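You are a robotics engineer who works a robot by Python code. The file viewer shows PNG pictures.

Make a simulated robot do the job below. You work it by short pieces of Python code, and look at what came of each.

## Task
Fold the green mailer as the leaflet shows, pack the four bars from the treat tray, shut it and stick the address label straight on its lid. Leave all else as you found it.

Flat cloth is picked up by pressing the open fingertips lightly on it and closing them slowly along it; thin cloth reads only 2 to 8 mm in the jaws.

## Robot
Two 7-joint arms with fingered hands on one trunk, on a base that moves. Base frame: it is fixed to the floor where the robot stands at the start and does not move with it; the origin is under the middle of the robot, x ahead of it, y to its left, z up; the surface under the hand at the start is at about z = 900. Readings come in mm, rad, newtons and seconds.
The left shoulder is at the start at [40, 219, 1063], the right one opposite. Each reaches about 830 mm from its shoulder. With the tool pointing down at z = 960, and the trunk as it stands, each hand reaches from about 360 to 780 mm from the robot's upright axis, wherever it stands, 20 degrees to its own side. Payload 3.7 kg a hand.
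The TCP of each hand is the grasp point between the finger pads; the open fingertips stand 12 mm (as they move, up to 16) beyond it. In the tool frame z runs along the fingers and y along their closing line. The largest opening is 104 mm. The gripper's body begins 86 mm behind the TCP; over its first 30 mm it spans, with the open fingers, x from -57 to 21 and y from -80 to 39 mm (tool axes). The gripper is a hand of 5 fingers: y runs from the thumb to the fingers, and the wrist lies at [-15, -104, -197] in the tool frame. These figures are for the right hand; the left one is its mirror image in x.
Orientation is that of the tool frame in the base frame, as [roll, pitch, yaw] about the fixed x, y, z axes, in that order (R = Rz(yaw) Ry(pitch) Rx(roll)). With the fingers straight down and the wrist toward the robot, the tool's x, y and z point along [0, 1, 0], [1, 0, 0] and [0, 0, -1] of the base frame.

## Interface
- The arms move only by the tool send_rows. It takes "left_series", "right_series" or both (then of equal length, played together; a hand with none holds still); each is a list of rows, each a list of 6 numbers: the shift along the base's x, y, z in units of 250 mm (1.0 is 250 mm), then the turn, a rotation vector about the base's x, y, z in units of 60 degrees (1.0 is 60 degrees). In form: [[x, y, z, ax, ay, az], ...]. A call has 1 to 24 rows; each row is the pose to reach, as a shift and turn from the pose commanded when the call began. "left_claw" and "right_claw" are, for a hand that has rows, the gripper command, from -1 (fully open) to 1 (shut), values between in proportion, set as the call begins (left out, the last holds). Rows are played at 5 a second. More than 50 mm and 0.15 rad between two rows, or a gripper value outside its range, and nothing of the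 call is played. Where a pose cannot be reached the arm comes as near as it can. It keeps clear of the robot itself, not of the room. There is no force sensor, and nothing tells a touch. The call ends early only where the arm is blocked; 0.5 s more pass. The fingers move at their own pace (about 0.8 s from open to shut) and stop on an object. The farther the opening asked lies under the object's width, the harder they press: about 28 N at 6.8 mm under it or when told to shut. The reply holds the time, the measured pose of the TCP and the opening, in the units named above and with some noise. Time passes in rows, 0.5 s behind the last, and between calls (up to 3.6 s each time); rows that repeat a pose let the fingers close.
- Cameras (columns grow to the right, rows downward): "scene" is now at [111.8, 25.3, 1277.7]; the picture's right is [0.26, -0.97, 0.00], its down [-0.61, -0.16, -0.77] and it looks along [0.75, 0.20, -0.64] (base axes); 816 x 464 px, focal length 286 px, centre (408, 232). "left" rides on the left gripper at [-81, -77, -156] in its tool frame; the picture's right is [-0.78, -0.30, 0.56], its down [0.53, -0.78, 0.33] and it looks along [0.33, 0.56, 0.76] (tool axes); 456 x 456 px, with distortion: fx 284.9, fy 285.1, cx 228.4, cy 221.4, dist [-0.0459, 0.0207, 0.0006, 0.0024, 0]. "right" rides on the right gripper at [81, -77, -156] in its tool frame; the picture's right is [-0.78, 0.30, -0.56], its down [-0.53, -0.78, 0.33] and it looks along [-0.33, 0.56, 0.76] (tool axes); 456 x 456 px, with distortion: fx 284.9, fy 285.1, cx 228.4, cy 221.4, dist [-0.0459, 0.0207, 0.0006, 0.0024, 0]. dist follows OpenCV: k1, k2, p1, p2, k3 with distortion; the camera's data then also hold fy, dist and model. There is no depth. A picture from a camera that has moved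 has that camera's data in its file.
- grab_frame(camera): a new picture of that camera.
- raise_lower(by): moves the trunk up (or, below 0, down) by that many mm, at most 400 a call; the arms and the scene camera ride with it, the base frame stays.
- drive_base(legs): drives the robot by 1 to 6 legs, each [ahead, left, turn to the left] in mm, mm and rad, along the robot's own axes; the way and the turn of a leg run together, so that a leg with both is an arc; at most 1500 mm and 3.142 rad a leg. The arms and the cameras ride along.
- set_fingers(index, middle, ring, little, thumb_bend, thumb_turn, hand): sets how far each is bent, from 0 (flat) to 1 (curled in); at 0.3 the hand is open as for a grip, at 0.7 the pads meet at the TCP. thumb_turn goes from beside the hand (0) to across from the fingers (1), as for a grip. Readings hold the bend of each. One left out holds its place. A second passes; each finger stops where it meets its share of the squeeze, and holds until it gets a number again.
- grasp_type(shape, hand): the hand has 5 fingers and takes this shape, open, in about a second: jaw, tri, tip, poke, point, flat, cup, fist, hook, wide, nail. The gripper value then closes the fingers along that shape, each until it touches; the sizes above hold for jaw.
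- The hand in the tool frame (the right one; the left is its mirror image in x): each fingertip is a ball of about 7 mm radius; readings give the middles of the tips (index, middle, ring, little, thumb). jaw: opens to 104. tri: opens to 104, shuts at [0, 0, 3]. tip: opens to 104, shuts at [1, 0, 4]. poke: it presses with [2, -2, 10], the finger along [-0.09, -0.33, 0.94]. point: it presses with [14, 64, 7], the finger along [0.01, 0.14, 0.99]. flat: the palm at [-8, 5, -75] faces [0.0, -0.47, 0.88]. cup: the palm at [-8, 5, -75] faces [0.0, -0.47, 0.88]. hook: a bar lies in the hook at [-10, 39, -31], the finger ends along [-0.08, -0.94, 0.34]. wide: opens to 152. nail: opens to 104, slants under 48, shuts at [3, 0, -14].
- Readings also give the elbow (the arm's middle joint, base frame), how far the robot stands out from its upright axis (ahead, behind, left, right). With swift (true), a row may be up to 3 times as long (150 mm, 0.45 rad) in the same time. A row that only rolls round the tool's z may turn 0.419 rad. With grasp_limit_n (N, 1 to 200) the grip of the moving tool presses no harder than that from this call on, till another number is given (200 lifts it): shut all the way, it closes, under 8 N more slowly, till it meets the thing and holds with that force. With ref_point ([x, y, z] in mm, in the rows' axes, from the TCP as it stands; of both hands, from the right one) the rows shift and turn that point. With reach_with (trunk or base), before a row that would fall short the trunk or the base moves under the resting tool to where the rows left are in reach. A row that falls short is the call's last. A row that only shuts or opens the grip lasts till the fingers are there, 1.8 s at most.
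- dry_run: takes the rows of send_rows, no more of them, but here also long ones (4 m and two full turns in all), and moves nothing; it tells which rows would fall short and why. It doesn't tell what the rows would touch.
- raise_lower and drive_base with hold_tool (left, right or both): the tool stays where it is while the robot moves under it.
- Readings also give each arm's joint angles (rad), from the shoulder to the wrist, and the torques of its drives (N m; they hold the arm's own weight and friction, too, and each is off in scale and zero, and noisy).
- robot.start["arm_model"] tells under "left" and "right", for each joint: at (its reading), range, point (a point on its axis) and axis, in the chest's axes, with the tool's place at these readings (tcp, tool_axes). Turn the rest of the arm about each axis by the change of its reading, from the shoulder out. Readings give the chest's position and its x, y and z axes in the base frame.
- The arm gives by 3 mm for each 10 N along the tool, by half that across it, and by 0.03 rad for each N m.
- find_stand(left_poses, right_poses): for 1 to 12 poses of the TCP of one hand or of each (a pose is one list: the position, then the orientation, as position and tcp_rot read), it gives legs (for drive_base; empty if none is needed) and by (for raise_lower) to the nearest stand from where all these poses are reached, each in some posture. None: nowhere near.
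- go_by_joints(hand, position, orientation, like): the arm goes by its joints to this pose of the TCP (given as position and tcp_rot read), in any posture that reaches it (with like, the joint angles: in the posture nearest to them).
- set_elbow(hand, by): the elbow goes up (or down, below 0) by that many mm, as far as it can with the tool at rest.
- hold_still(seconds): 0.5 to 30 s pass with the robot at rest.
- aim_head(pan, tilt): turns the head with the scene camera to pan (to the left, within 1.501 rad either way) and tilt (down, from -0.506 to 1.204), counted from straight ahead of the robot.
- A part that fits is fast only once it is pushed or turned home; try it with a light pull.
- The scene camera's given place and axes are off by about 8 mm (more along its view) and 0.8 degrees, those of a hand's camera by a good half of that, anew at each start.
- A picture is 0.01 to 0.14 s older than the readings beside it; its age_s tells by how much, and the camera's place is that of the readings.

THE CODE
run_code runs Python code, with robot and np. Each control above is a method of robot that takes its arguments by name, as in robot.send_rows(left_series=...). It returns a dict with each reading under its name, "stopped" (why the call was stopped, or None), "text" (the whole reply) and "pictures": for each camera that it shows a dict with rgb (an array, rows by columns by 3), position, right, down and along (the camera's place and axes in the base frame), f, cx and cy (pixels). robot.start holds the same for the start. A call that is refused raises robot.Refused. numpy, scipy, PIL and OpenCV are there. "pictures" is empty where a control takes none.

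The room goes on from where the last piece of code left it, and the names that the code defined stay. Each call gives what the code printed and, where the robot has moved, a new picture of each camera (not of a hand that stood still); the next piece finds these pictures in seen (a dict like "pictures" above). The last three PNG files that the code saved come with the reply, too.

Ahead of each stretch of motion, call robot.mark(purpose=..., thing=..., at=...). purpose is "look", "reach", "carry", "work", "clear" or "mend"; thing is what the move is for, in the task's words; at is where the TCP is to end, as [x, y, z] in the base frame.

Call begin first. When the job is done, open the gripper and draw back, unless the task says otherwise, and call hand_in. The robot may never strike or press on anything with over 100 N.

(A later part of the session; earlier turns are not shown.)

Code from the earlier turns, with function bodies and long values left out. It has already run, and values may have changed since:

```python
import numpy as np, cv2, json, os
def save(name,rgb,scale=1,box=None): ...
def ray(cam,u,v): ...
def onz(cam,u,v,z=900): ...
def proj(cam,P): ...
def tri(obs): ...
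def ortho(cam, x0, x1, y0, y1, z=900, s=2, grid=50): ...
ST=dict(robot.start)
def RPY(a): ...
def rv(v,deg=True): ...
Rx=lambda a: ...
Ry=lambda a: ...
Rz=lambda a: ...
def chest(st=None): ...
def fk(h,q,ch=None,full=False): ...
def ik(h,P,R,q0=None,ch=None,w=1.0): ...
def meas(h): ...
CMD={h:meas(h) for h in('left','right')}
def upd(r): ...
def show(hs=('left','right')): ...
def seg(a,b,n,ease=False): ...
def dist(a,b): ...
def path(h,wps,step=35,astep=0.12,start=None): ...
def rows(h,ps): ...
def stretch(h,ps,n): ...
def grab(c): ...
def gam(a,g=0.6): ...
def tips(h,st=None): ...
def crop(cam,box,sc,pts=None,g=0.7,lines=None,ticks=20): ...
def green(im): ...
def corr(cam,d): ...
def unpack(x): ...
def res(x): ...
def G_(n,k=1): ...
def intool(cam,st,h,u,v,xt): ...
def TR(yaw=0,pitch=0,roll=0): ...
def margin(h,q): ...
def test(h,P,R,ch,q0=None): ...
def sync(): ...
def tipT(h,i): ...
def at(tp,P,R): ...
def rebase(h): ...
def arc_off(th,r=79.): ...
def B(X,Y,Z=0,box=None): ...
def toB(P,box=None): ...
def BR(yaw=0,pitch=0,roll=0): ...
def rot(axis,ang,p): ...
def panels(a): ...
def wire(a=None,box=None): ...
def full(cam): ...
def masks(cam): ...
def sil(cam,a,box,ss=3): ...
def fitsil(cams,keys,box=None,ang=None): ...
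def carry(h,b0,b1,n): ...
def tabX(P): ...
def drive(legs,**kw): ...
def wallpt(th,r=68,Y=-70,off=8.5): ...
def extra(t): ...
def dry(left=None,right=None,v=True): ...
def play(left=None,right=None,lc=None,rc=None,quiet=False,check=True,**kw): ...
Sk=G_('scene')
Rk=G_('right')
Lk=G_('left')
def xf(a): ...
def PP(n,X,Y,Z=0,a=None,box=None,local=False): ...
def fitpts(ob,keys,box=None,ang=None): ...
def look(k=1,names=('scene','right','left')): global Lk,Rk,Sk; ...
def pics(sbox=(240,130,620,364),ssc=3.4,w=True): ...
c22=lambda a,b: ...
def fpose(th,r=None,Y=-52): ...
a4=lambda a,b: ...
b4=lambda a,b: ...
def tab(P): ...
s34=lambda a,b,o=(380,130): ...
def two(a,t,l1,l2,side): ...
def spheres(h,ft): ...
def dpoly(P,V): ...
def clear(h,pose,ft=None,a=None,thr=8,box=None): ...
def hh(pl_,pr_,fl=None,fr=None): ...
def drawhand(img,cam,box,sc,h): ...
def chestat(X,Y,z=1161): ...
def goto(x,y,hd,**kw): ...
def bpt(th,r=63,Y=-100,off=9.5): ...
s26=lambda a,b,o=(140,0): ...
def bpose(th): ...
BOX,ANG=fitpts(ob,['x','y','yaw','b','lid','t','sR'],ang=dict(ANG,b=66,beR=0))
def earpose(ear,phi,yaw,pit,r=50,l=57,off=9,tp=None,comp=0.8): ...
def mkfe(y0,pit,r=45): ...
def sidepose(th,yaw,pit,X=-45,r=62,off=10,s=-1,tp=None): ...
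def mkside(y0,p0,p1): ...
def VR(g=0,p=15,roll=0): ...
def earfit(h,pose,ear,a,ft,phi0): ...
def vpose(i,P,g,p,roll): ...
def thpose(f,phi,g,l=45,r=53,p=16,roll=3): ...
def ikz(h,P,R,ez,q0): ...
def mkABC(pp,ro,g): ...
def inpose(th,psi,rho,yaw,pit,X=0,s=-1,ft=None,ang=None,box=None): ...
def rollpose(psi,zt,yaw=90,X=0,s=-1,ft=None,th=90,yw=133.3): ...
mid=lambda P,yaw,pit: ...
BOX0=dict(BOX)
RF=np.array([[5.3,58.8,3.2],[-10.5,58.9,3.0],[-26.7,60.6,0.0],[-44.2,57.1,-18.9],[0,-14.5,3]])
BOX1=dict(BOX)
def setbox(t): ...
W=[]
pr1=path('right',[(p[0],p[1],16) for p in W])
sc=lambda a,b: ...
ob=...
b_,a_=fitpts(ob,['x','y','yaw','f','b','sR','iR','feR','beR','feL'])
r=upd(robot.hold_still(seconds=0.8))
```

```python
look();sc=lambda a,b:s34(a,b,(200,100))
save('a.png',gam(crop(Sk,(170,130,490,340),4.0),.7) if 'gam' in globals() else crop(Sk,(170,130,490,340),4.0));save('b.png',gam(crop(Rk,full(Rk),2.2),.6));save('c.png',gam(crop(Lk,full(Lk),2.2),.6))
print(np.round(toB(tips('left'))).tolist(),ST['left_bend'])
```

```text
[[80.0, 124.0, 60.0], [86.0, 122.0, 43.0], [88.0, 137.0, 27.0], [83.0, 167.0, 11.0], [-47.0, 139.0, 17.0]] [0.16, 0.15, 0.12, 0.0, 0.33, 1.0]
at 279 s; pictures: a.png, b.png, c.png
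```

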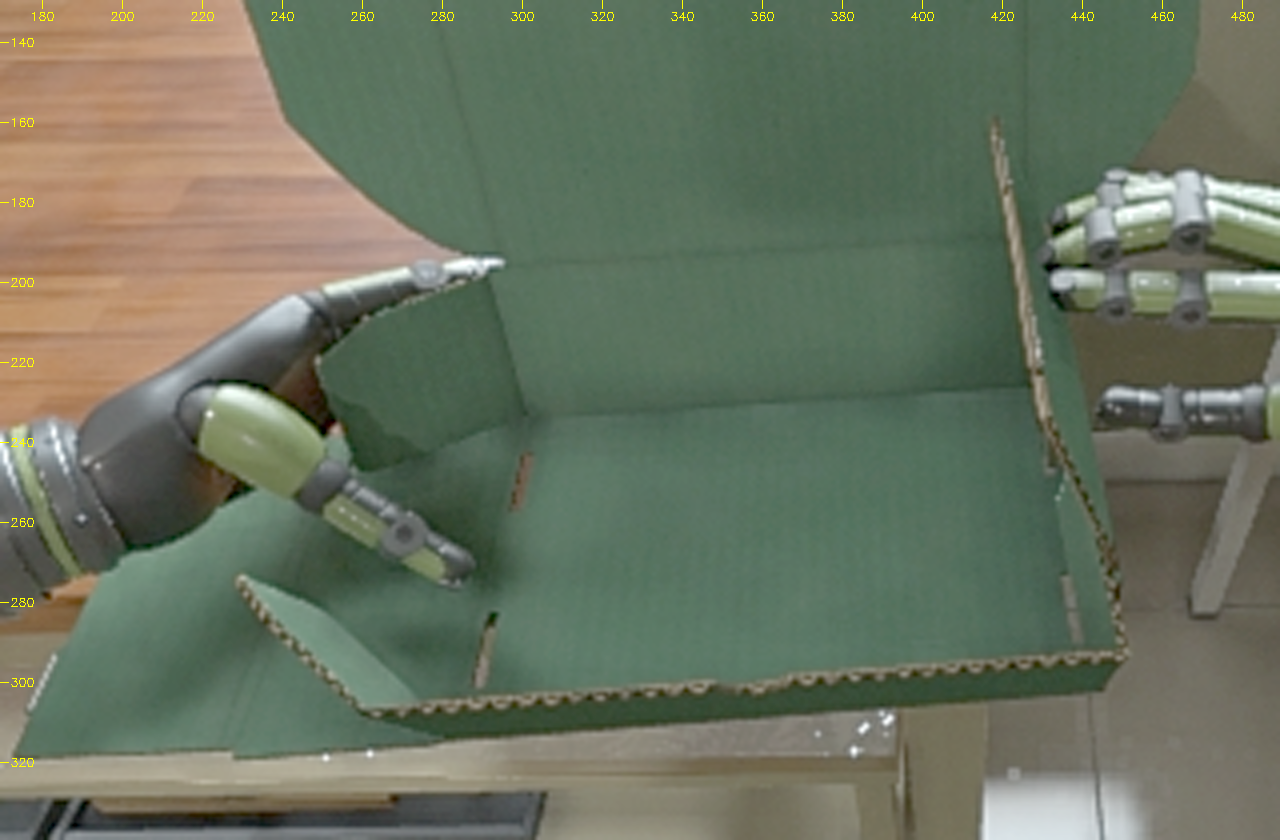

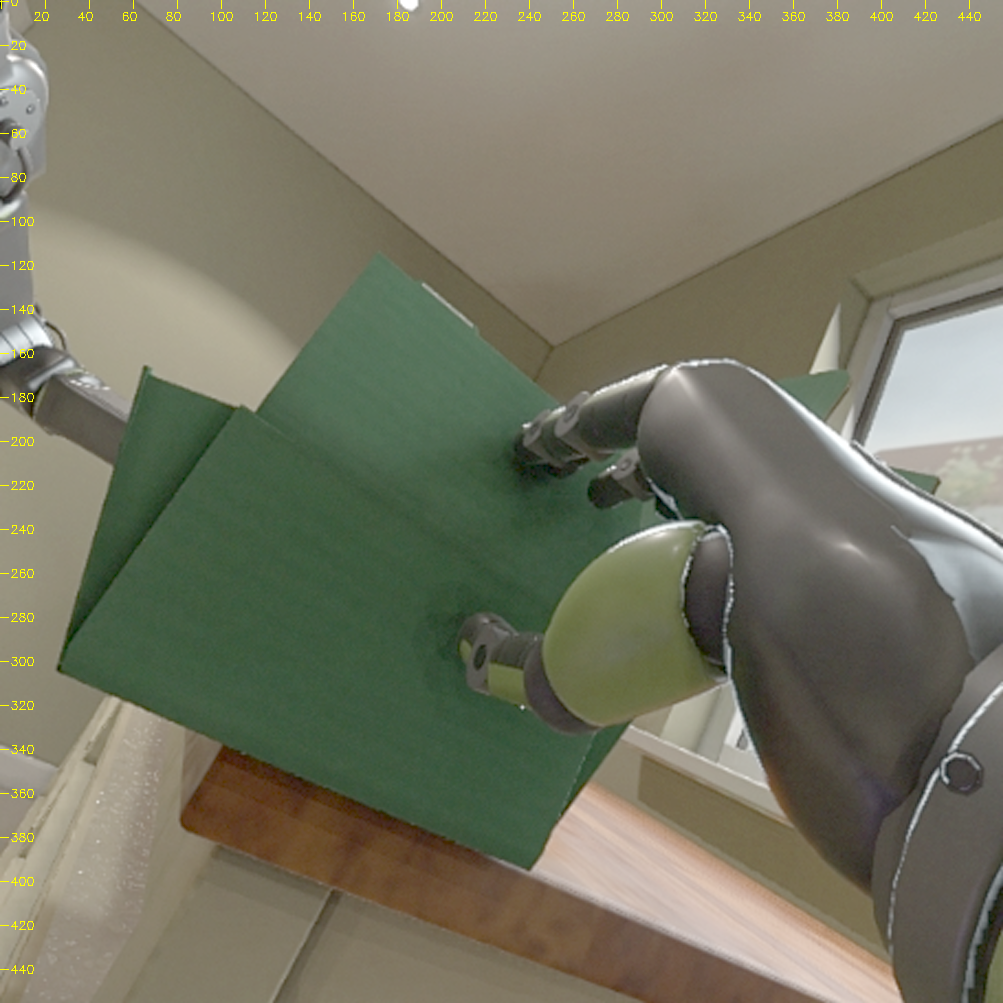

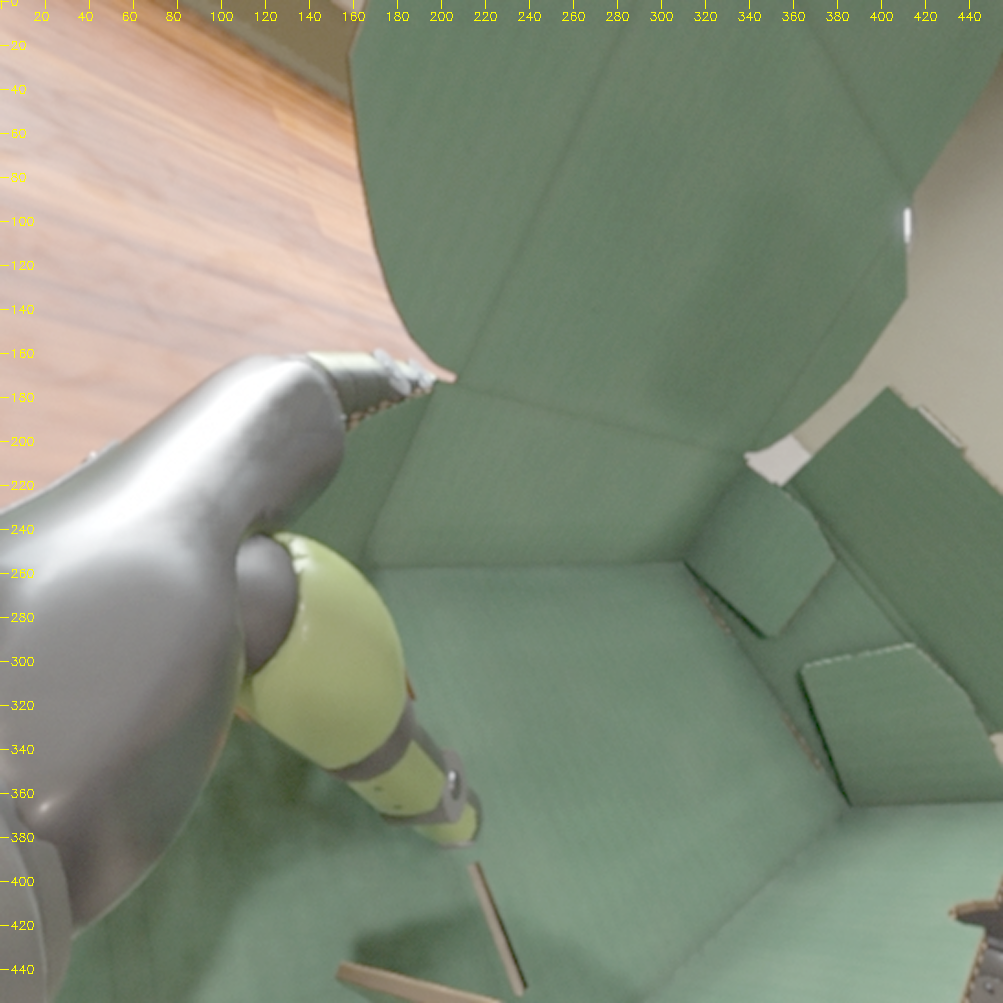

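```python
s4=lambda a,b,o=(170,130),k=4.:(o[0]+a/k-.5+.5/k,o[1]+b/k-.5+.5/k)
ob=[(Sk,'floor',42,117.5,s4(522,482)),(Sk,'floor',-42,117.5,s4(486,650)),(Sk,'floor',-42,-117.5,s4(1072,610)),(Sk,'f',-159,120.5,s4(365,712)),(Sk,'f',-159,-120.5,s4(1126,655)),(Sk,'f',-148,0,s4(745,692)),(Sk,'floor',-80,-124,s4(1103,691)),(Sk,'b',159.5,114,s4(503,264)),(Sk,'sL',-80.5,203.5,s4(233,757)),(Sk,'iL',-73.5,286.5,s4(14,756)),(Sk,'iR',73.5,-286.5,s4(996,118)),(Sk,'feL',-141,196,s4(240,577)),(Sk,'beL',141,196,s4(318,358)),(Sk,'beL',82,196,s4(360,472)),
(Lk,'floor',-42,117.5,c22(500,928)),(Lk,'b',159.5,114,c22(455,378)),(Lk,'feR',-141,-196,c22(912,645)),(Lk,'feR',-82,-196,c22(802,667)),(Lk,'beR',82,-196,c22(768,637)),(Lk,'beR',141,-196,c22(833,558)),(Lk,'iR',73.5,-286.5,c22(888,387)),(Lk,'floor',80,-121,c22(685,563)),(Lk,'floor',-80,-121,c22(850,805)),
(Rk,'floor',-80,-124,c22(60,668)),(Rk,'floor',80,-124,c22(530,868)),(Rk,'f',-159,-120.5,c22(147,370)),(Rk,'iR',-73.5,-286.5,c22(378,255)),(Rk,'sR',-80.5,-203.5,c22(243,407))]
b_,a_=fitpts(ob,['x','y','yaw','f','b','sR','iR','feR','beR','feL','beL']);print(b_,{k:round(float(v),1) for k,v in a_.items()},toB(b_['c'],BOX0))
BOX.update(b_);ANG.update(a_);pics((170,100,550,334))
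print(np.round(toB(tips('left'))).tolist(),np.round(toB(tips('right'))).tolist())
print([np.round(tab(B(x,y))) for x,y in((0,0),(-80,124),(-80,-124),(80,-124))])
```

```text
res [[0.2, -0.8], [0.3, -0.8], [1.3, -2.0], [-0.6, -1.0], [1.9, -1.8], [3.5, -2.3], [1.5, -1.2], [-0.2, -1.6], [-0.4, -0.0], [-1.5, 0.3], [0.4, -1.6], [-0.7, -0.7], [-1.0, -0.2], [-0.0, 1.1], [-2.1, 2.7], [-0.7, -0.6], [2.8, -0.0], [-0.6, 0.2], [-0.3, 2.7], [0.2, 0.1], [1.0, -0.7], [-2.6, -0.5], [-0.4, 3.9], [-2.7, 3.3], [2.0, 3.8], [-0.3, -2.0], [-0.8, 0.8], [0.6, -1.2]]
{'c': array([ 382.8, -376.6,  902. ]), 'yaw': np.float64(11.543817724381626)} {'f': 71.3, 'feL': 42.7, 'feR': 92.2, 'b': 73.7, 'lid': -0.1, 't': -2.0, 'beR': 100.3, 'sR': 87.6, 'beL': 36.1, 'iR': 26.8} [-31.3  -0.8   0. ]
[[112.0, 110.0, 60.0], [119.0, 108.0, 43.0], [121.0, 123.0, 27.0], [118.0, 153.0, 11.0], [-14.0, 132.0, 17.0]] [[3.0, -113.0, 127.0], [24.0, -115.0, 125.0], [39.0, -117.0, 130.0], [53.0, -137.0, 133.0], [10.0, -138.0, 58.0]]
[array([ 23., 100.]), array([-67., 217.]), array([-48., -30.]), array([112., -18.])]
at 279 s; pictures: a.png, b.png, c.png
```

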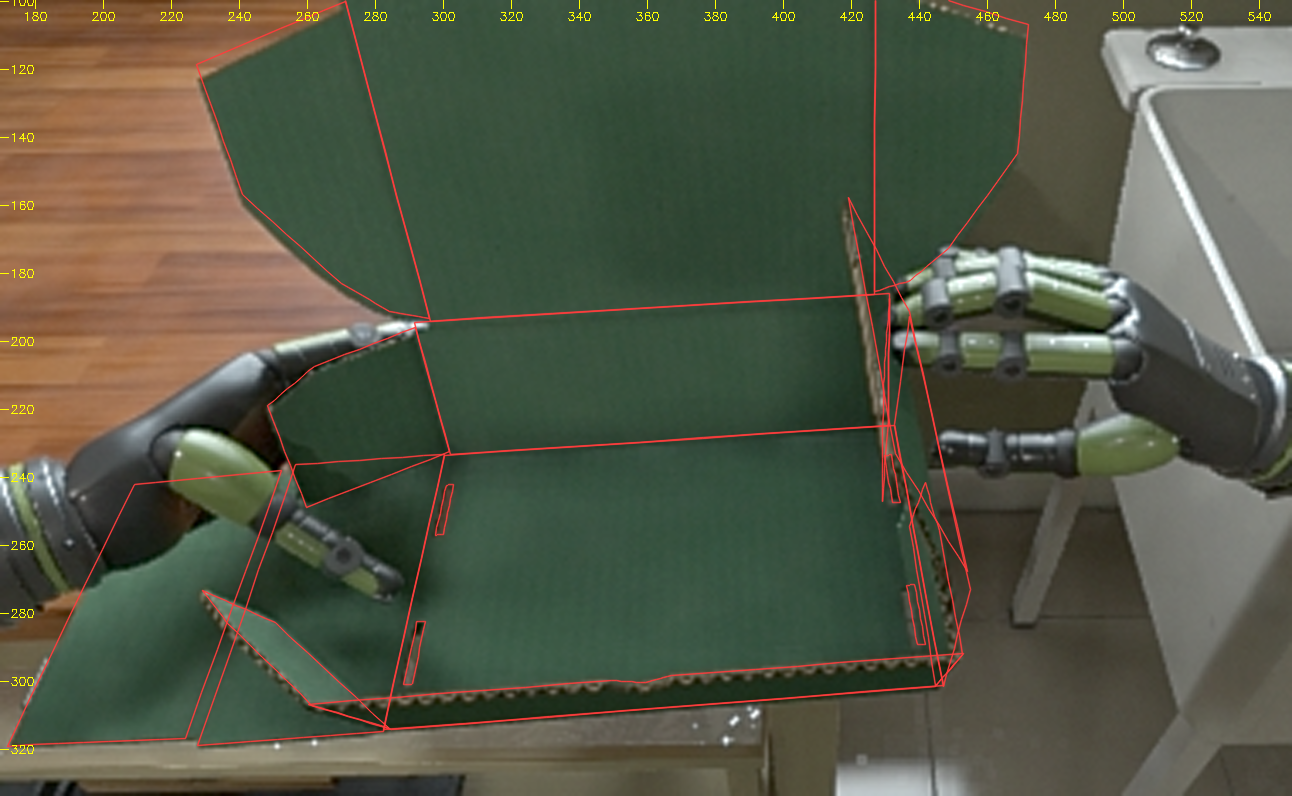

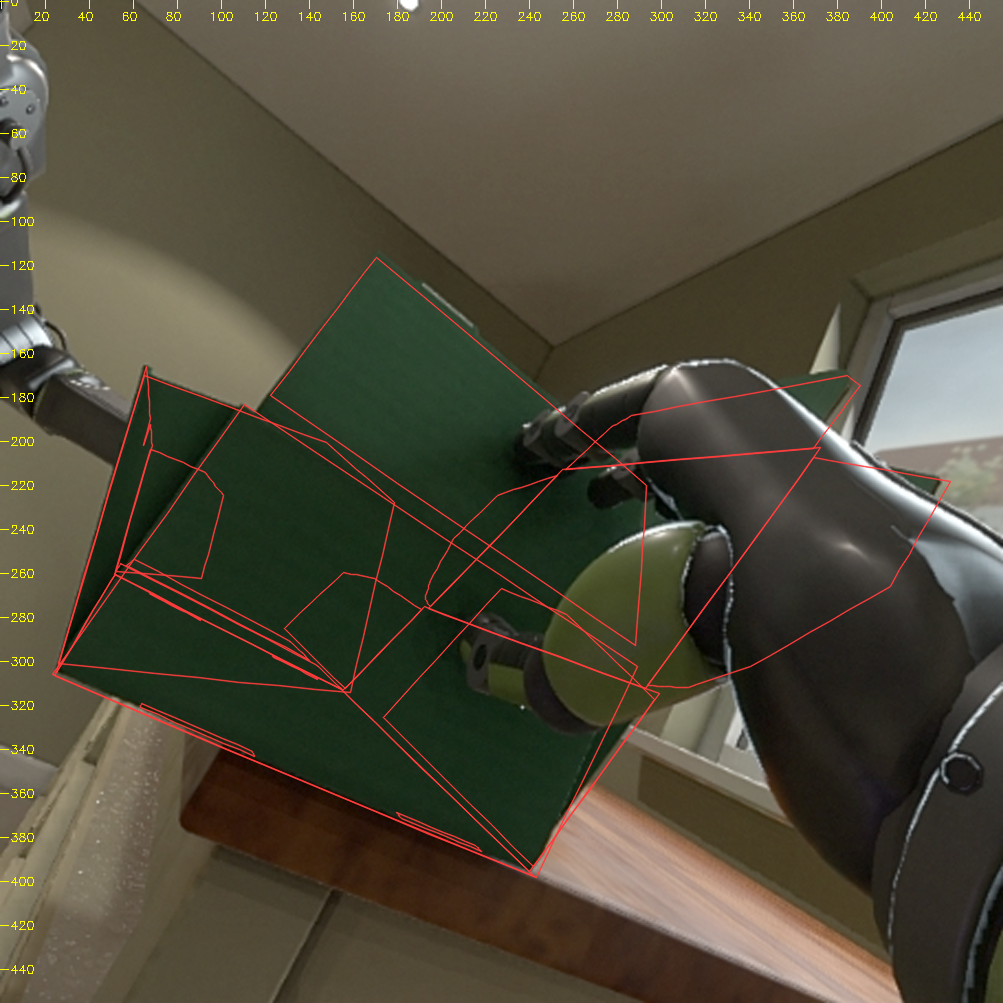

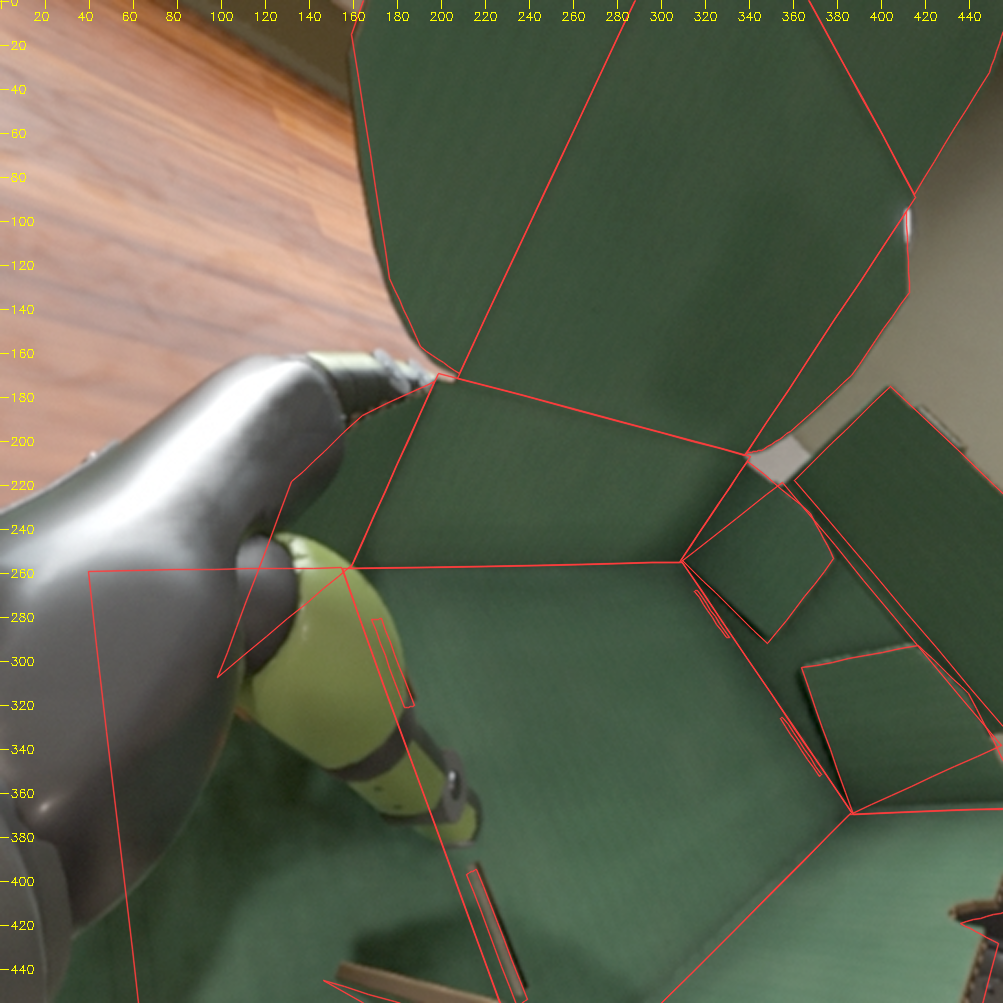

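```python
bk=[inpose(th,ps,rho,yaw,pit,X=X)[0] for th,ps,rho,yaw,pit,X in((76,18,46,84,72,22),(62,12,52,80,70,20),(48,8,58,76,68,18))]
pa=path('right',[(p[0],p[1],22) for p in bk]+[mid((12,-262,92),74,66),mid((8,-292,110),74,62),mid((6,-285,150),75,52),mid((6,-235,185),77,38),mid((10,-110,175),82,18),mid((14,10,125),86,4),mid((16,28,70),88,2)])
a=dict(ANG,sR=42,iR=8,feR=70,beR=70)
bx=dict(c=B(0,-15,0),yaw=BOX['yaw'])
for p in pa[4:]: print(np.round(toB(p[0]+p[1]@RF[1])),clear('right',p,ft=RF,a=a,thr=10,box=bx),hh(meas('left'),p)[2])
print(len(pa));ok=dry(None,pa)
```

```text
[  19. -204.  115.] indexP/iR:-7 little/iR:-7 ringP/iR:-0 littleP/iR:1 ring/iR:2 index/iR:2 middleP/iR:6 318
[  18. -221.  107.] index/iR:-8 little/iR:-8 ring/iR:-8 indexP/iR:-5 middle/iR:-1 middleP/iR:5 ringP/iR:5 334
[  15. -242.  100.] index/iR:-8 middle/iR:-5 ring/iR:-2 353
[  12. -262.   92.]  373
[  10. -277.  101.]  388
[   8. -292.  110.]  404
[   7. -288.  130.]  404
[   6. -285.  150.]  405
[   6. -268.  162.]  392
[   6. -251.  174.]  380
[   6. -235.  185.]  368
[   7. -203.  183.]  337
[   8. -172.  180.]  307
[   9. -141.  178.]  278
[  10. -110.  175.]  250
[ 11. -80. 163.]  219
[ 12. -50. 150.]  188
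[ 13. -20. 138.]  158
[ 14.  10. 125.]  130
[15. 19. 98.]  112
[16. 28. 70.]  96
25
every row is in reach
at 279 s; pictures: scene
```

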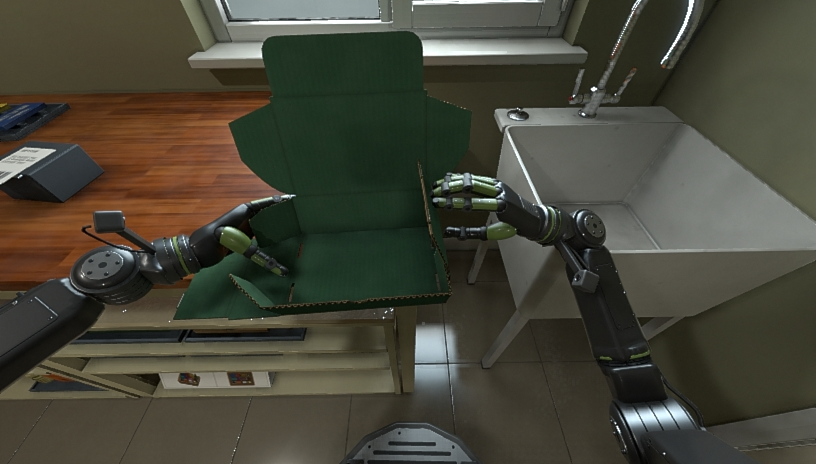

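```python
robot.mark(purpose='mend',thing='floor of the green mailer',at=[float(v) for v in B(5,-30,11)])
k=[i for i,p in enumerate(pa) if toB(p[0]+p[1]@RF[1])[1]<-290][0]
play(right=pa[:k+1])
ANG.update(sR=42,iR=8,feR=70,beR=70);look();pics((170,100,550,334))
```

```text
right p [ 437.6 -690.2  959.6] err [ 1.3  0.3 -1.8] rerr [-0.2  0.  -0.1] w 57.0 q [0.2, 0.7, 0.17, 1.65, 2.36, -1.42, -1.22] elb [154.9, -906.8, 870.7]
t 282.1 stopped None chest [3.3, -495.1, 1103.2]
at 282 s; pictures: scene, right, a.png, b.png, c.png
```

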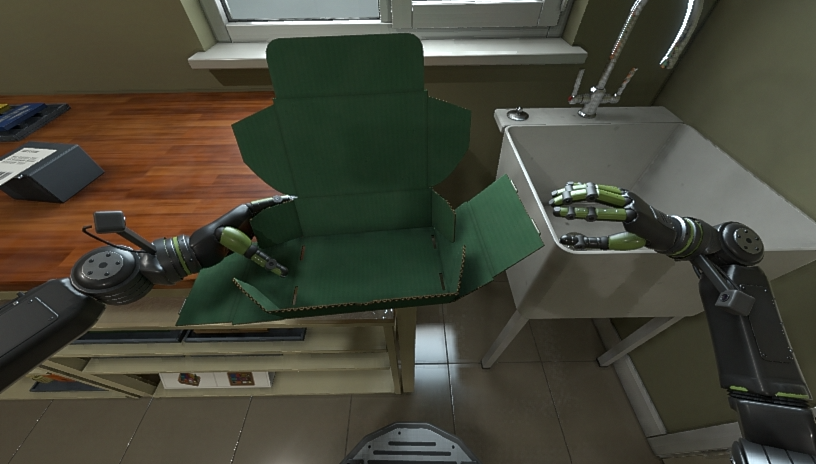

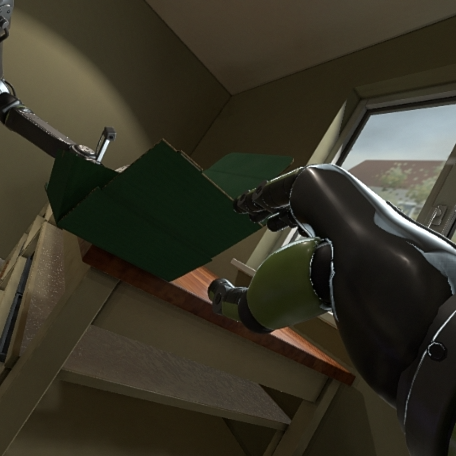

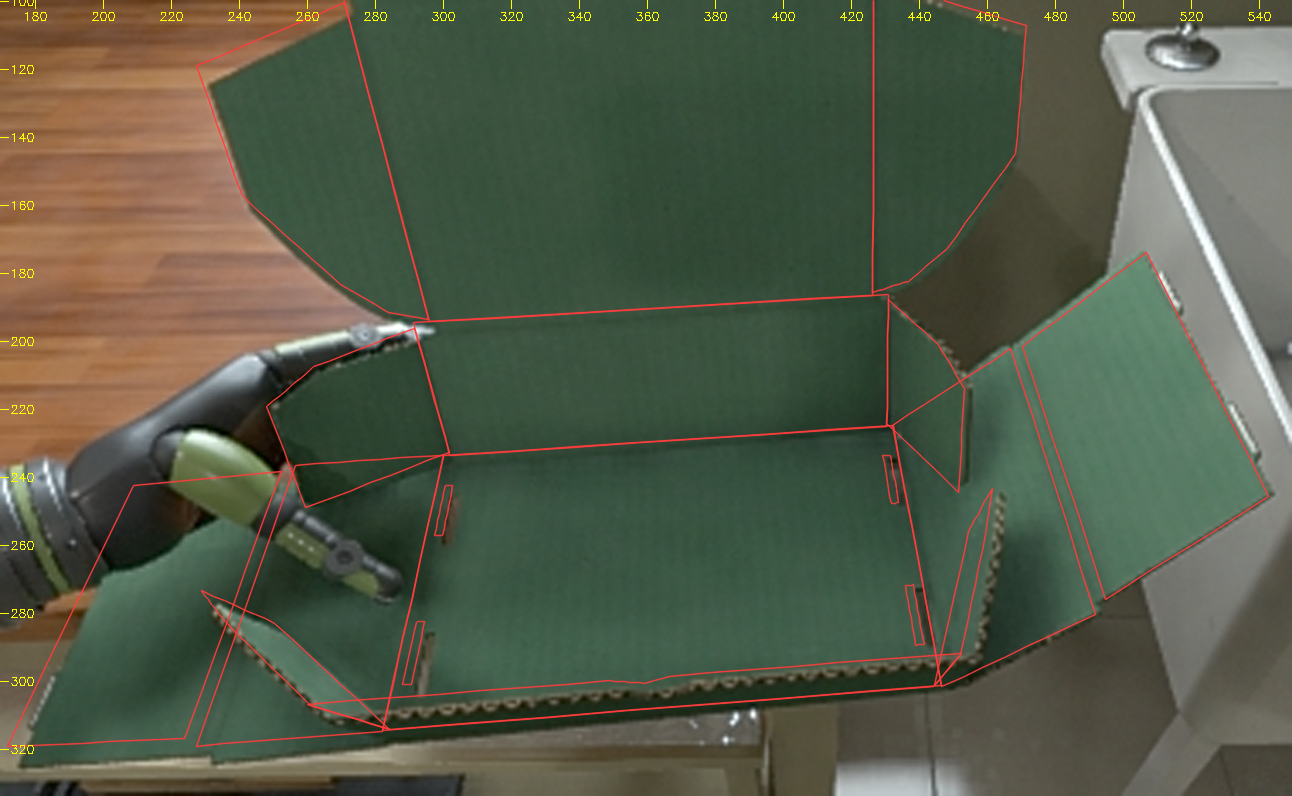

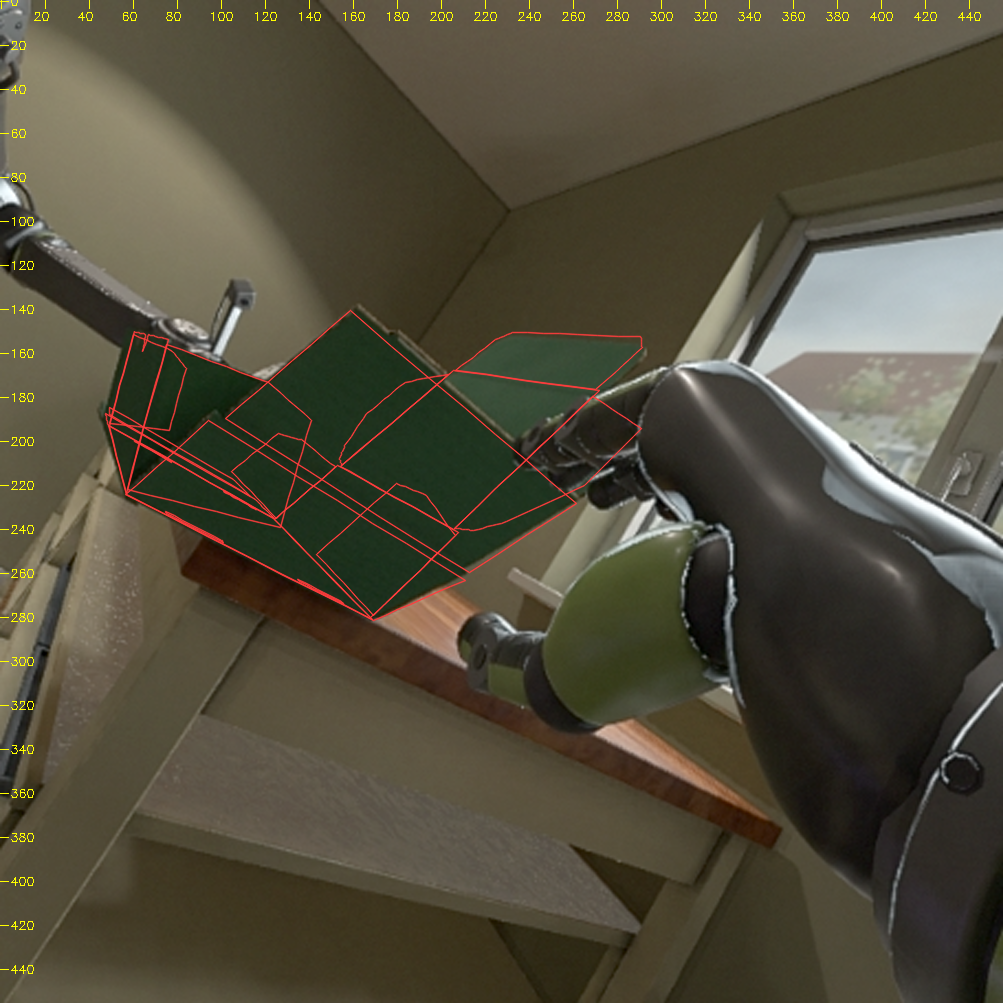

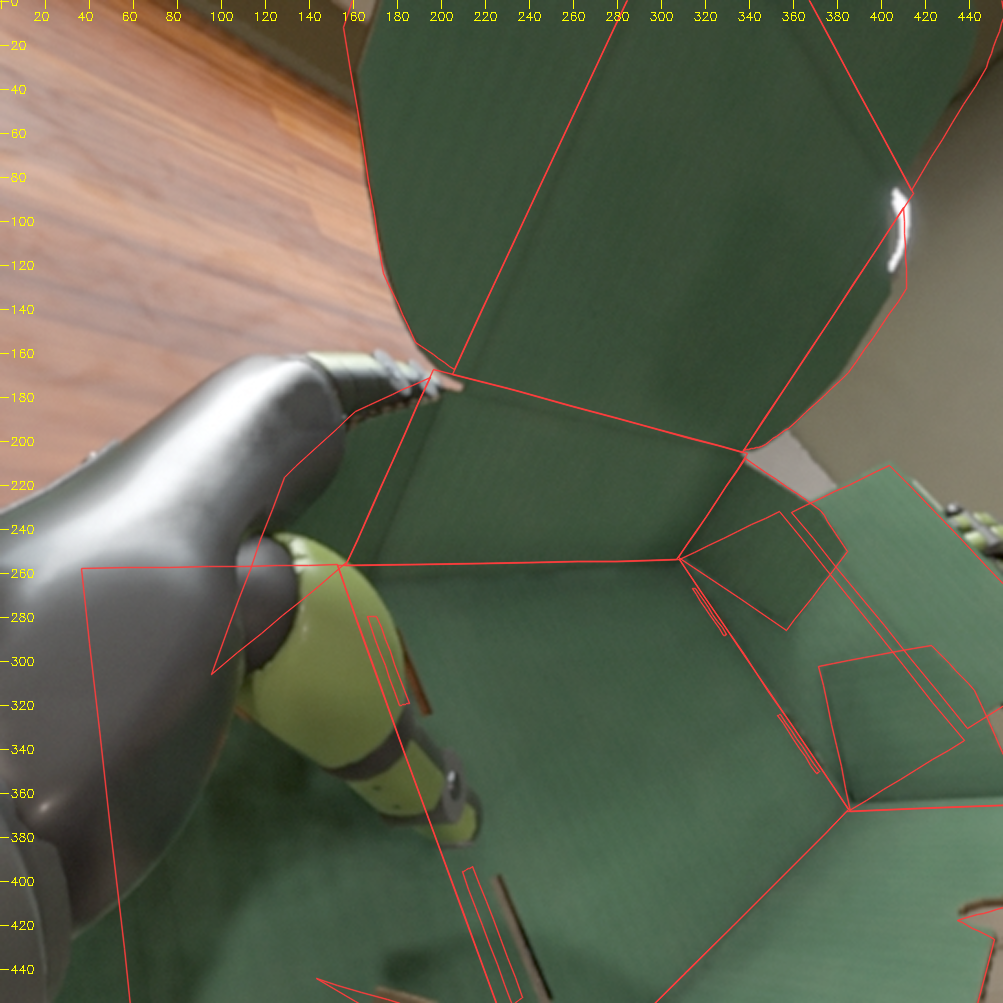

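```python
sc=lambda a,b:s34(a,b,(170,100))
ob=[(Sk,'floor',42,117.5,sc(450,520)),(Sk,'floor',-42,117.5,sc(426,664)),(Sk,'f',-159,120.5,sc(332,720)),(Sk,'f',-159,-120.5,sc(976,660)),(Sk,'b',159.5,114,sc(433,331)),(Sk,'sL',-80.5,203.5,sc(212,762)),(Sk,'iL',-73.5,286.5,sc(20,767)),(Sk,'feL',-141,196,sc(217,607)),(Sk,'iR',-73.5,-286.5,sc(1272,495)),(Sk,'feR',-141,-196,sc(1002,493)),(Sk,'beR',82,-196,sc(965,484)),
(Lk,'floor',-42,117.5,c22(525,938)),(Lk,'b',159.5,114,c22(462,386)),(Rk,'floor',80,-124,c22(374,618)),(Rk,'floor',-80,-124,c22(126,496))]
b_,a_=fitpts(ob,['x','y','yaw','f','b','feL','sR','feR','beR']);print(toB(b_['c']),b_['yaw'],{k:round(float(v),1) for k,v in a_.items()})
BOX.update(b_);ANG.update(a_)
pa=path('right',[mid((6,-285,150),75,52),mid((6,-235,185),78,38),mid((12,-110,175),86,18),mid((18,10,125),93,4),mid((19,20,60),95,2),mid((19,20,20),95,2)+(20,),mid((19,20,1.5),95,2)+(9,)])
print([clear('right',p,ft=RF,a=dict(ANG,b=90,lid=0),thr=10) for p in pa[-6:-2]],np.round(tab(B(19,20))),np.round(tab(pa[-1][0])))
play(right=pa);print(ST['right_bend'],np.round(toB(tips('right'))).tolist())
```

```text
res [[1.1, -0.5], [0.7, -0.3], [-1.0, 0.7], [3.3, -0.6], [0.7, -1.2], [-0.3, 0.0], [-0.9, -0.3], [-0.3, -0.3], [0.8, -4.0], [0.2, -1.5], [0.2, 1.7], [-1.8, 3.0], [0.2, -0.6], [-0.1, 1.8], [-0.8, 0.4]]
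[-4.1 -7.1  0. ] 12.715666468956766 {'f': 70.3, 'feL': 43.2, 'feR': 72.9, 'b': 71.3, 'lid': -0.1, 't': -2.0, 'beR': 72.8, 'sR': 46.1, 'beL': 36.1, 'iR': 8.0}
['wrist/lfR:2 wrist/lid:4 wrist/t:6', 'wrist/lfR:-2 wrist/lid:4 wrist/t:9', 'wrist/lfR:-5 wrist/lid:4 thumb/floor:9', 'wrist/lfR:-5 thumb/floor:3 wrist/lid:4 index/floor:5 middle/floor:6 thumb/TABLE:6 index/TABLE:8 middle/TABLE:9 ring/floor:9'] [ 36. 114.] [36. 54.]
right p [ 401.3 -420.6  914.5] err [-1.1 -0.5 10.1] rerr [ 0.1 -0.5 -0.1] w 56.4 q [1.13, 0.34, -0.98, 1.74, 1.55, -1.45, -0.54] elb [353.2, -769.6, 983.7]
t 286.3 stopped None chest [2.7, -495.7, 1102.5]
[0.31, 0.3, 0.3, 0.3, 0.62, 1.0] [[2.0, 17.0, 11.0], [18.0, 19.0, 10.0], [36.0, 21.0, 15.0], [52.0, 20.0, 34.0], [15.0, -53.0, 11.0]]
at 286 s; pictures: scene, right
```

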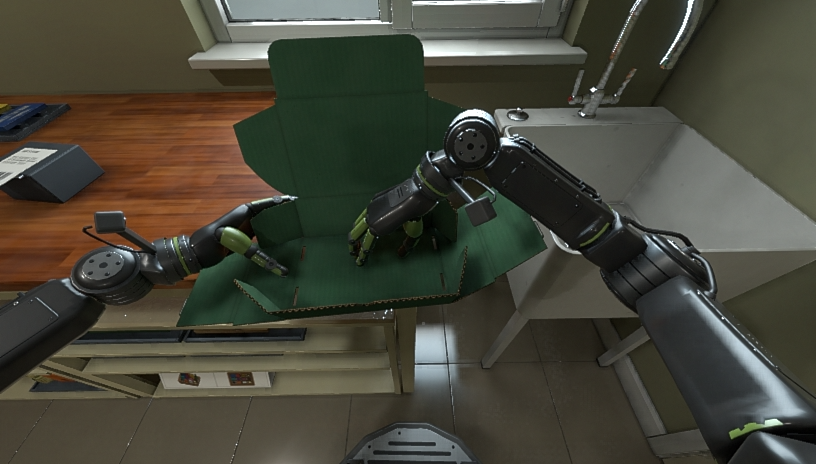

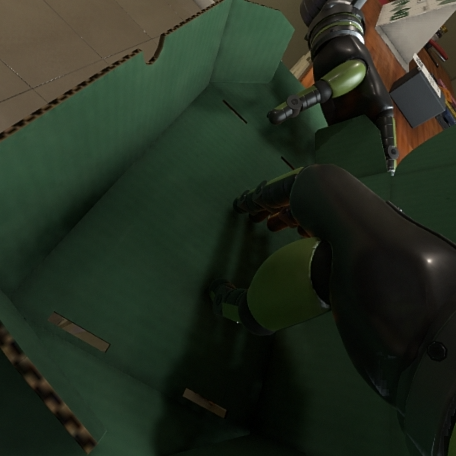

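```python
LF=np.array([[-12.2,96,-24.5],[11,105.5,-19],[32.4,97,-24],[53.7,76.2,-37],[0.5,-84.4,-14.8]])
a=dict(ANG,f=71,b=90)
for p_,roll,g,P in((16,10,0,(91,127,51)),(16,10,2,(91,127,51)),(10,10,2,(91,127,54)),(16,12,2,(90,128,54)),(10,12,3,(90,128,56))):
    q=vpose(1,P,g,p_,roll);T=toB(q[0]+LF@q[1].T)
    print(p_,roll,g,np.round(T).astype(int).tolist(),earfit('left',q,'beL',a,LF,0),earfit('left',q,'feL',a,LF,0),clear('left',q,ft=LF,a=dict(a,beL=90,feL=90),thr=7))
    print('   ',ikz('left',q[0],q[1],990,np.array(ST['left_joint angles']))[1])
```

```text
16 10 0 [[78, 126, 73], [91, 127, 51], [86, 138, 31], [70, 157, 11], [-98, 129, 28]] (None, 'index', -2, 73, -2) (np.float64(49.0), 'thenar', 75, 39, -1) index/beL:-2 index/b:-2 little/sL:2 thumb/feL:3 thumb/f:3 index/lfL:3 middle/b:4 middle/beL:4 little/TABLE:5 littleP/sL:6
    e=0/0 q=[-0.62, 1.15, 0.24, 2.31, 2.34, -0.24, -0.06] m=0.20 elb=[-350.  483.   88.] wr=[-115.  309.   61.]
16 10 2 [[78, 126, 73], [91, 127, 51], [86, 138, 31], [69, 157, 11], [-98, 123, 28]] (None, 'index', -2, 73, -2) (None, 'thumb', -7, 33, -2) index/beL:-3 index/b:-2 thumb/feL:-2 thumb/f:-2 little/sL:2 index/lfL:3 middle/b:4 middle/beL:4 little/TABLE:5 littleP/sL:6 index/lid:7
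    e=0/0 q=[-0.62, 1.15, 0.23, 2.34, 2.23, -0.18, 0.04] m=0.17 elb=[-351.  483.   88.] wr=[-121.  302.   61.]
10 10 2 [[78, 128, 76], [91, 127, 54], [86, 136, 33], [69, 152, 11], [-98, 120, 31]] (None, 'index', -3, 76, 0) (None, 'thumb', -5, 35, -4) thumb/feL:-4 thumb/f:-4 index/beL:-1 index/b:-0 index/lfL:1 little/sL:2 palm/sL:4 littleP/sL:4 middle/beL:4 middle/b:4 little/TABLE:5 palm/iL:6 wrist/iL:6 palm/TABLE:7
    e=0/0 q=[-0.6, 1.14, 0.16, 2.31, 2.86, -0.19, -0.56] m=0.00 elb=[-351.  481.   84.] wr=[-121.  302.   46.]
16 12 2 [[76, 127, 75], [90, 128, 54], [86, 139, 34], [69, 158, 13], [-98, 125, 25]] (None, 'index', -1, 75, -1) (np.float64(50.0), 'thenar', 46, 35, 0) index/beL:-2 index/b:-1 thumb/f:1 thumb/feL:1 index/lfL:2 middle/b:4 middle/beL:4 little/sL:5
    e=0/0 q=[-0.63, 1.15, 0.23, 2.33, 2.42, -0.19, -0.18] m=0.19 elb=[-353.  482.   88.] wr=[-121.  305.   57.]
10 12 3 [[76, 129, 77], [90, 128, 56], [86, 137, 35], [69, 153, 12], [-98, 119, 27]] (np.float64(86.0), 'index', 5, 77, 0) (None, 'thumb', -5, 31, -4) thumb/feL:-4 thumb/f:-4 index/beL:0 index/lfL:1 index/b:1 wrist/iL:3 palm/sL:3 little/sL:4 palm/iL:4 middle/b:4 middle/beL:4 littleP/sL:4 palm/TABLE:6 little/TABLE:7
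    e=0/0 q=[-0.6, 1.11, 0.15, 2.31, 2.86, -0.19, -0.61] m=0.00 elb=[-355.  478.   77.] wr=[-124.  301.   41.]
at 286 s; pictures: none, as the robot has not moved
```

```python
cur=np.array(ST['left_fingertips'])
p2a=path('left',[vpose(1,(140,134,56),-20,18,4),vpose(1,(134,130,52),-32,18,5)])
for p in p2a: print(np.round(toB(p[0]+cur[[4,1]]@p[1].T)).astype(int).tolist(),clear('left',p,ft=cur,thr=5),'|',clear('left',p,ft=LF,thr=5))
p2c=path('left',[vpose(1,(106,127,52),-30,17,6)+(16,),vpose(1,(94,127,52),-19,16,8)+(16,),vpose(1,(90,127,52),-7,16,10)+(16,),vpose(1,(90,127,52),0.5,16,10)+(10,)],start=p2a[-1])
for p in p2c: print(np.round(toB(p[0]+LF[[4,1]]@p[1].T)).astype(int).tolist(),earfit('left',p,'feL',dict(ANG,b=88),LF,30),clear('left',p,ft=LF,a=dict(ANG,b=88,beL=80,feL=80),thr=5))
dry(p2a+p2c)
```

```text
[[-9, 160, 20], [119, 119, 48]] index/b:3 index/beL:3 | thumb/feL:-5
[[-7, 182, 21], [115, 127, 50]] index/beL:2 index/b:2 | 
[[-4, 195, 18], [112, 127, 48]] index/beL:1 index/b:2 | 
[[1, 208, 15], [108, 128, 45]] index/beL:-0 index/b:3 | 
[[-44, 225, 43], [120, 128, 52]] (np.float64(30.0), 'thumb', 115, 29, 32) 
[[-59, 221, 42], [106, 127, 52]] (np.float64(30.0), 'thumb', 104, 32, 27) 
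[[-72, 205, 39], [100, 127, 52]] (np.float64(30.0), 'thumb', 93, 33, 15) index/b:4 index/beL:4 index/lfL:4
[[-85, 189, 35], [94, 127, 52]] (np.float64(30.0), 'thumb', 84, 35, 7) index/beL:1 index/b:2 index/lfL:3 little/sL:4
[[-92, 171, 32], [93, 127, 52]] (np.float64(33.0), 'thumb', 82, 35, -1) index/beL:-0 index/b:1 index/lfL:3 little/sL:4 middle/beL:4 middle/b:4
[[-97, 152, 29], [90, 127, 52]] (np.float64(42.0), 'thenar', 81, 37, 0) index/beL:-2 index/b:1 middle/beL:2 middle/b:2 little/sL:3 index/lfL:4
[[-98, 140, 29], [90, 127, 52]] (np.float64(46.0), 'thenar', 77, 38, -1) index/beL:-3 index/b:1 middle/beL:2 middle/b:2 little/sL:3 index/lfL:4
[[-99, 128, 29], [90, 127, 52]] (np.float64(50.0), 'thenar', 74, 40, 0) index/beL:-4 index/b:0 thumb/f:2 thumb/feL:2 middle/beL:2 middle/b:2 little/sL:3 index/lfL:4
every row is in reach
at 286 s; pictures: scene
```

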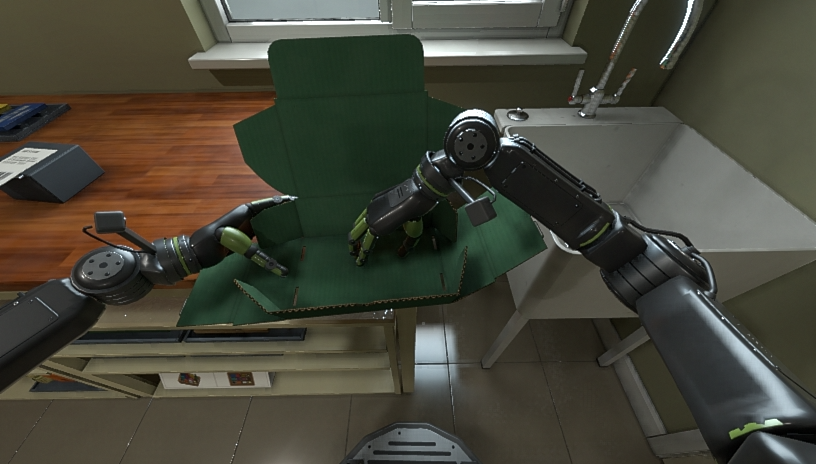

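```python
p2a=path('left',[vpose(1,(140,134,56),-20,18,3),vpose(1,(136,130,52),-32,18,2)])
robot.mark(purpose='mend',thing='left corners of the green mailer',at=[float(v) for v in p2c[-1][0]])
play(left=p2a,quiet=True)
r=upd(robot.grasp_type(shape='wide',hand='left'));print(ST['left_fingertips'])
r=upd(robot.set_fingers(index=0,middle=0,ring=0,little=0,hand='left'));print(ST['left_fingertips'])
if ST['left_fingertips'][4][1]<-80:
    p2c=path('left',[vpose(1,(106,127,52),-30,17,6)+(16,),vpose(1,(94,127,52),-19,16,8)+(16,),vpose(1,(90,127,52),-7,16,10)+(16,),vpose(1,(90,127,52),0.5,16,10)+(10,)])
    play(left=p2c)
    print(ST['left_fingertips'],np.round(toB(tips('left'))).tolist())
    ANG.update(b=89,beL=55,feL=55,beR=85,sR=40)
look();pics((150,110,530,344))
```

```text
[[-6.4, 82.2, -14.0], [11.6, 82.6, -12.9], [27.7, 83.0, -17.1], [45.8, 77.6, -38.1], [0.6, -83.4, -14.9]]
[[-12.4, 95.9, -25.3], [10.7, 93.3, -10.3], [33.3, 96.4, -23.3], [53.0, 76.9, -38.1], [0.6, -83.4, -14.9]]
left p [ 341.  -276.4  941.7] err [0.2 4.3 0.1] rerr [-0.1 -0.1  0.6] w 166.3 q [-0.6, 1.09, 0.26, 2.33, 2.14, -0.28, 0.13] elb [-74.6, 0.6, 975.0]
t 292.6 stopped None chest [2.3, -494.9, 1102.3]
[[-12.1, 96.9, -25.4], [11.8, 105.9, -19.2], [33.0, 97.2, -23.6], [53.0, 76.9, -38.1], [0.4, -84.2, -14.8]] [[78.0, 132.0, 74.0], [91.0, 133.0, 52.0], [86.0, 143.0, 31.0], [70.0, 163.0, 13.0], [-98.0, 131.0, 29.0]]
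at 293 s; pictures: scene, left, a.png, b.png, c.png
```

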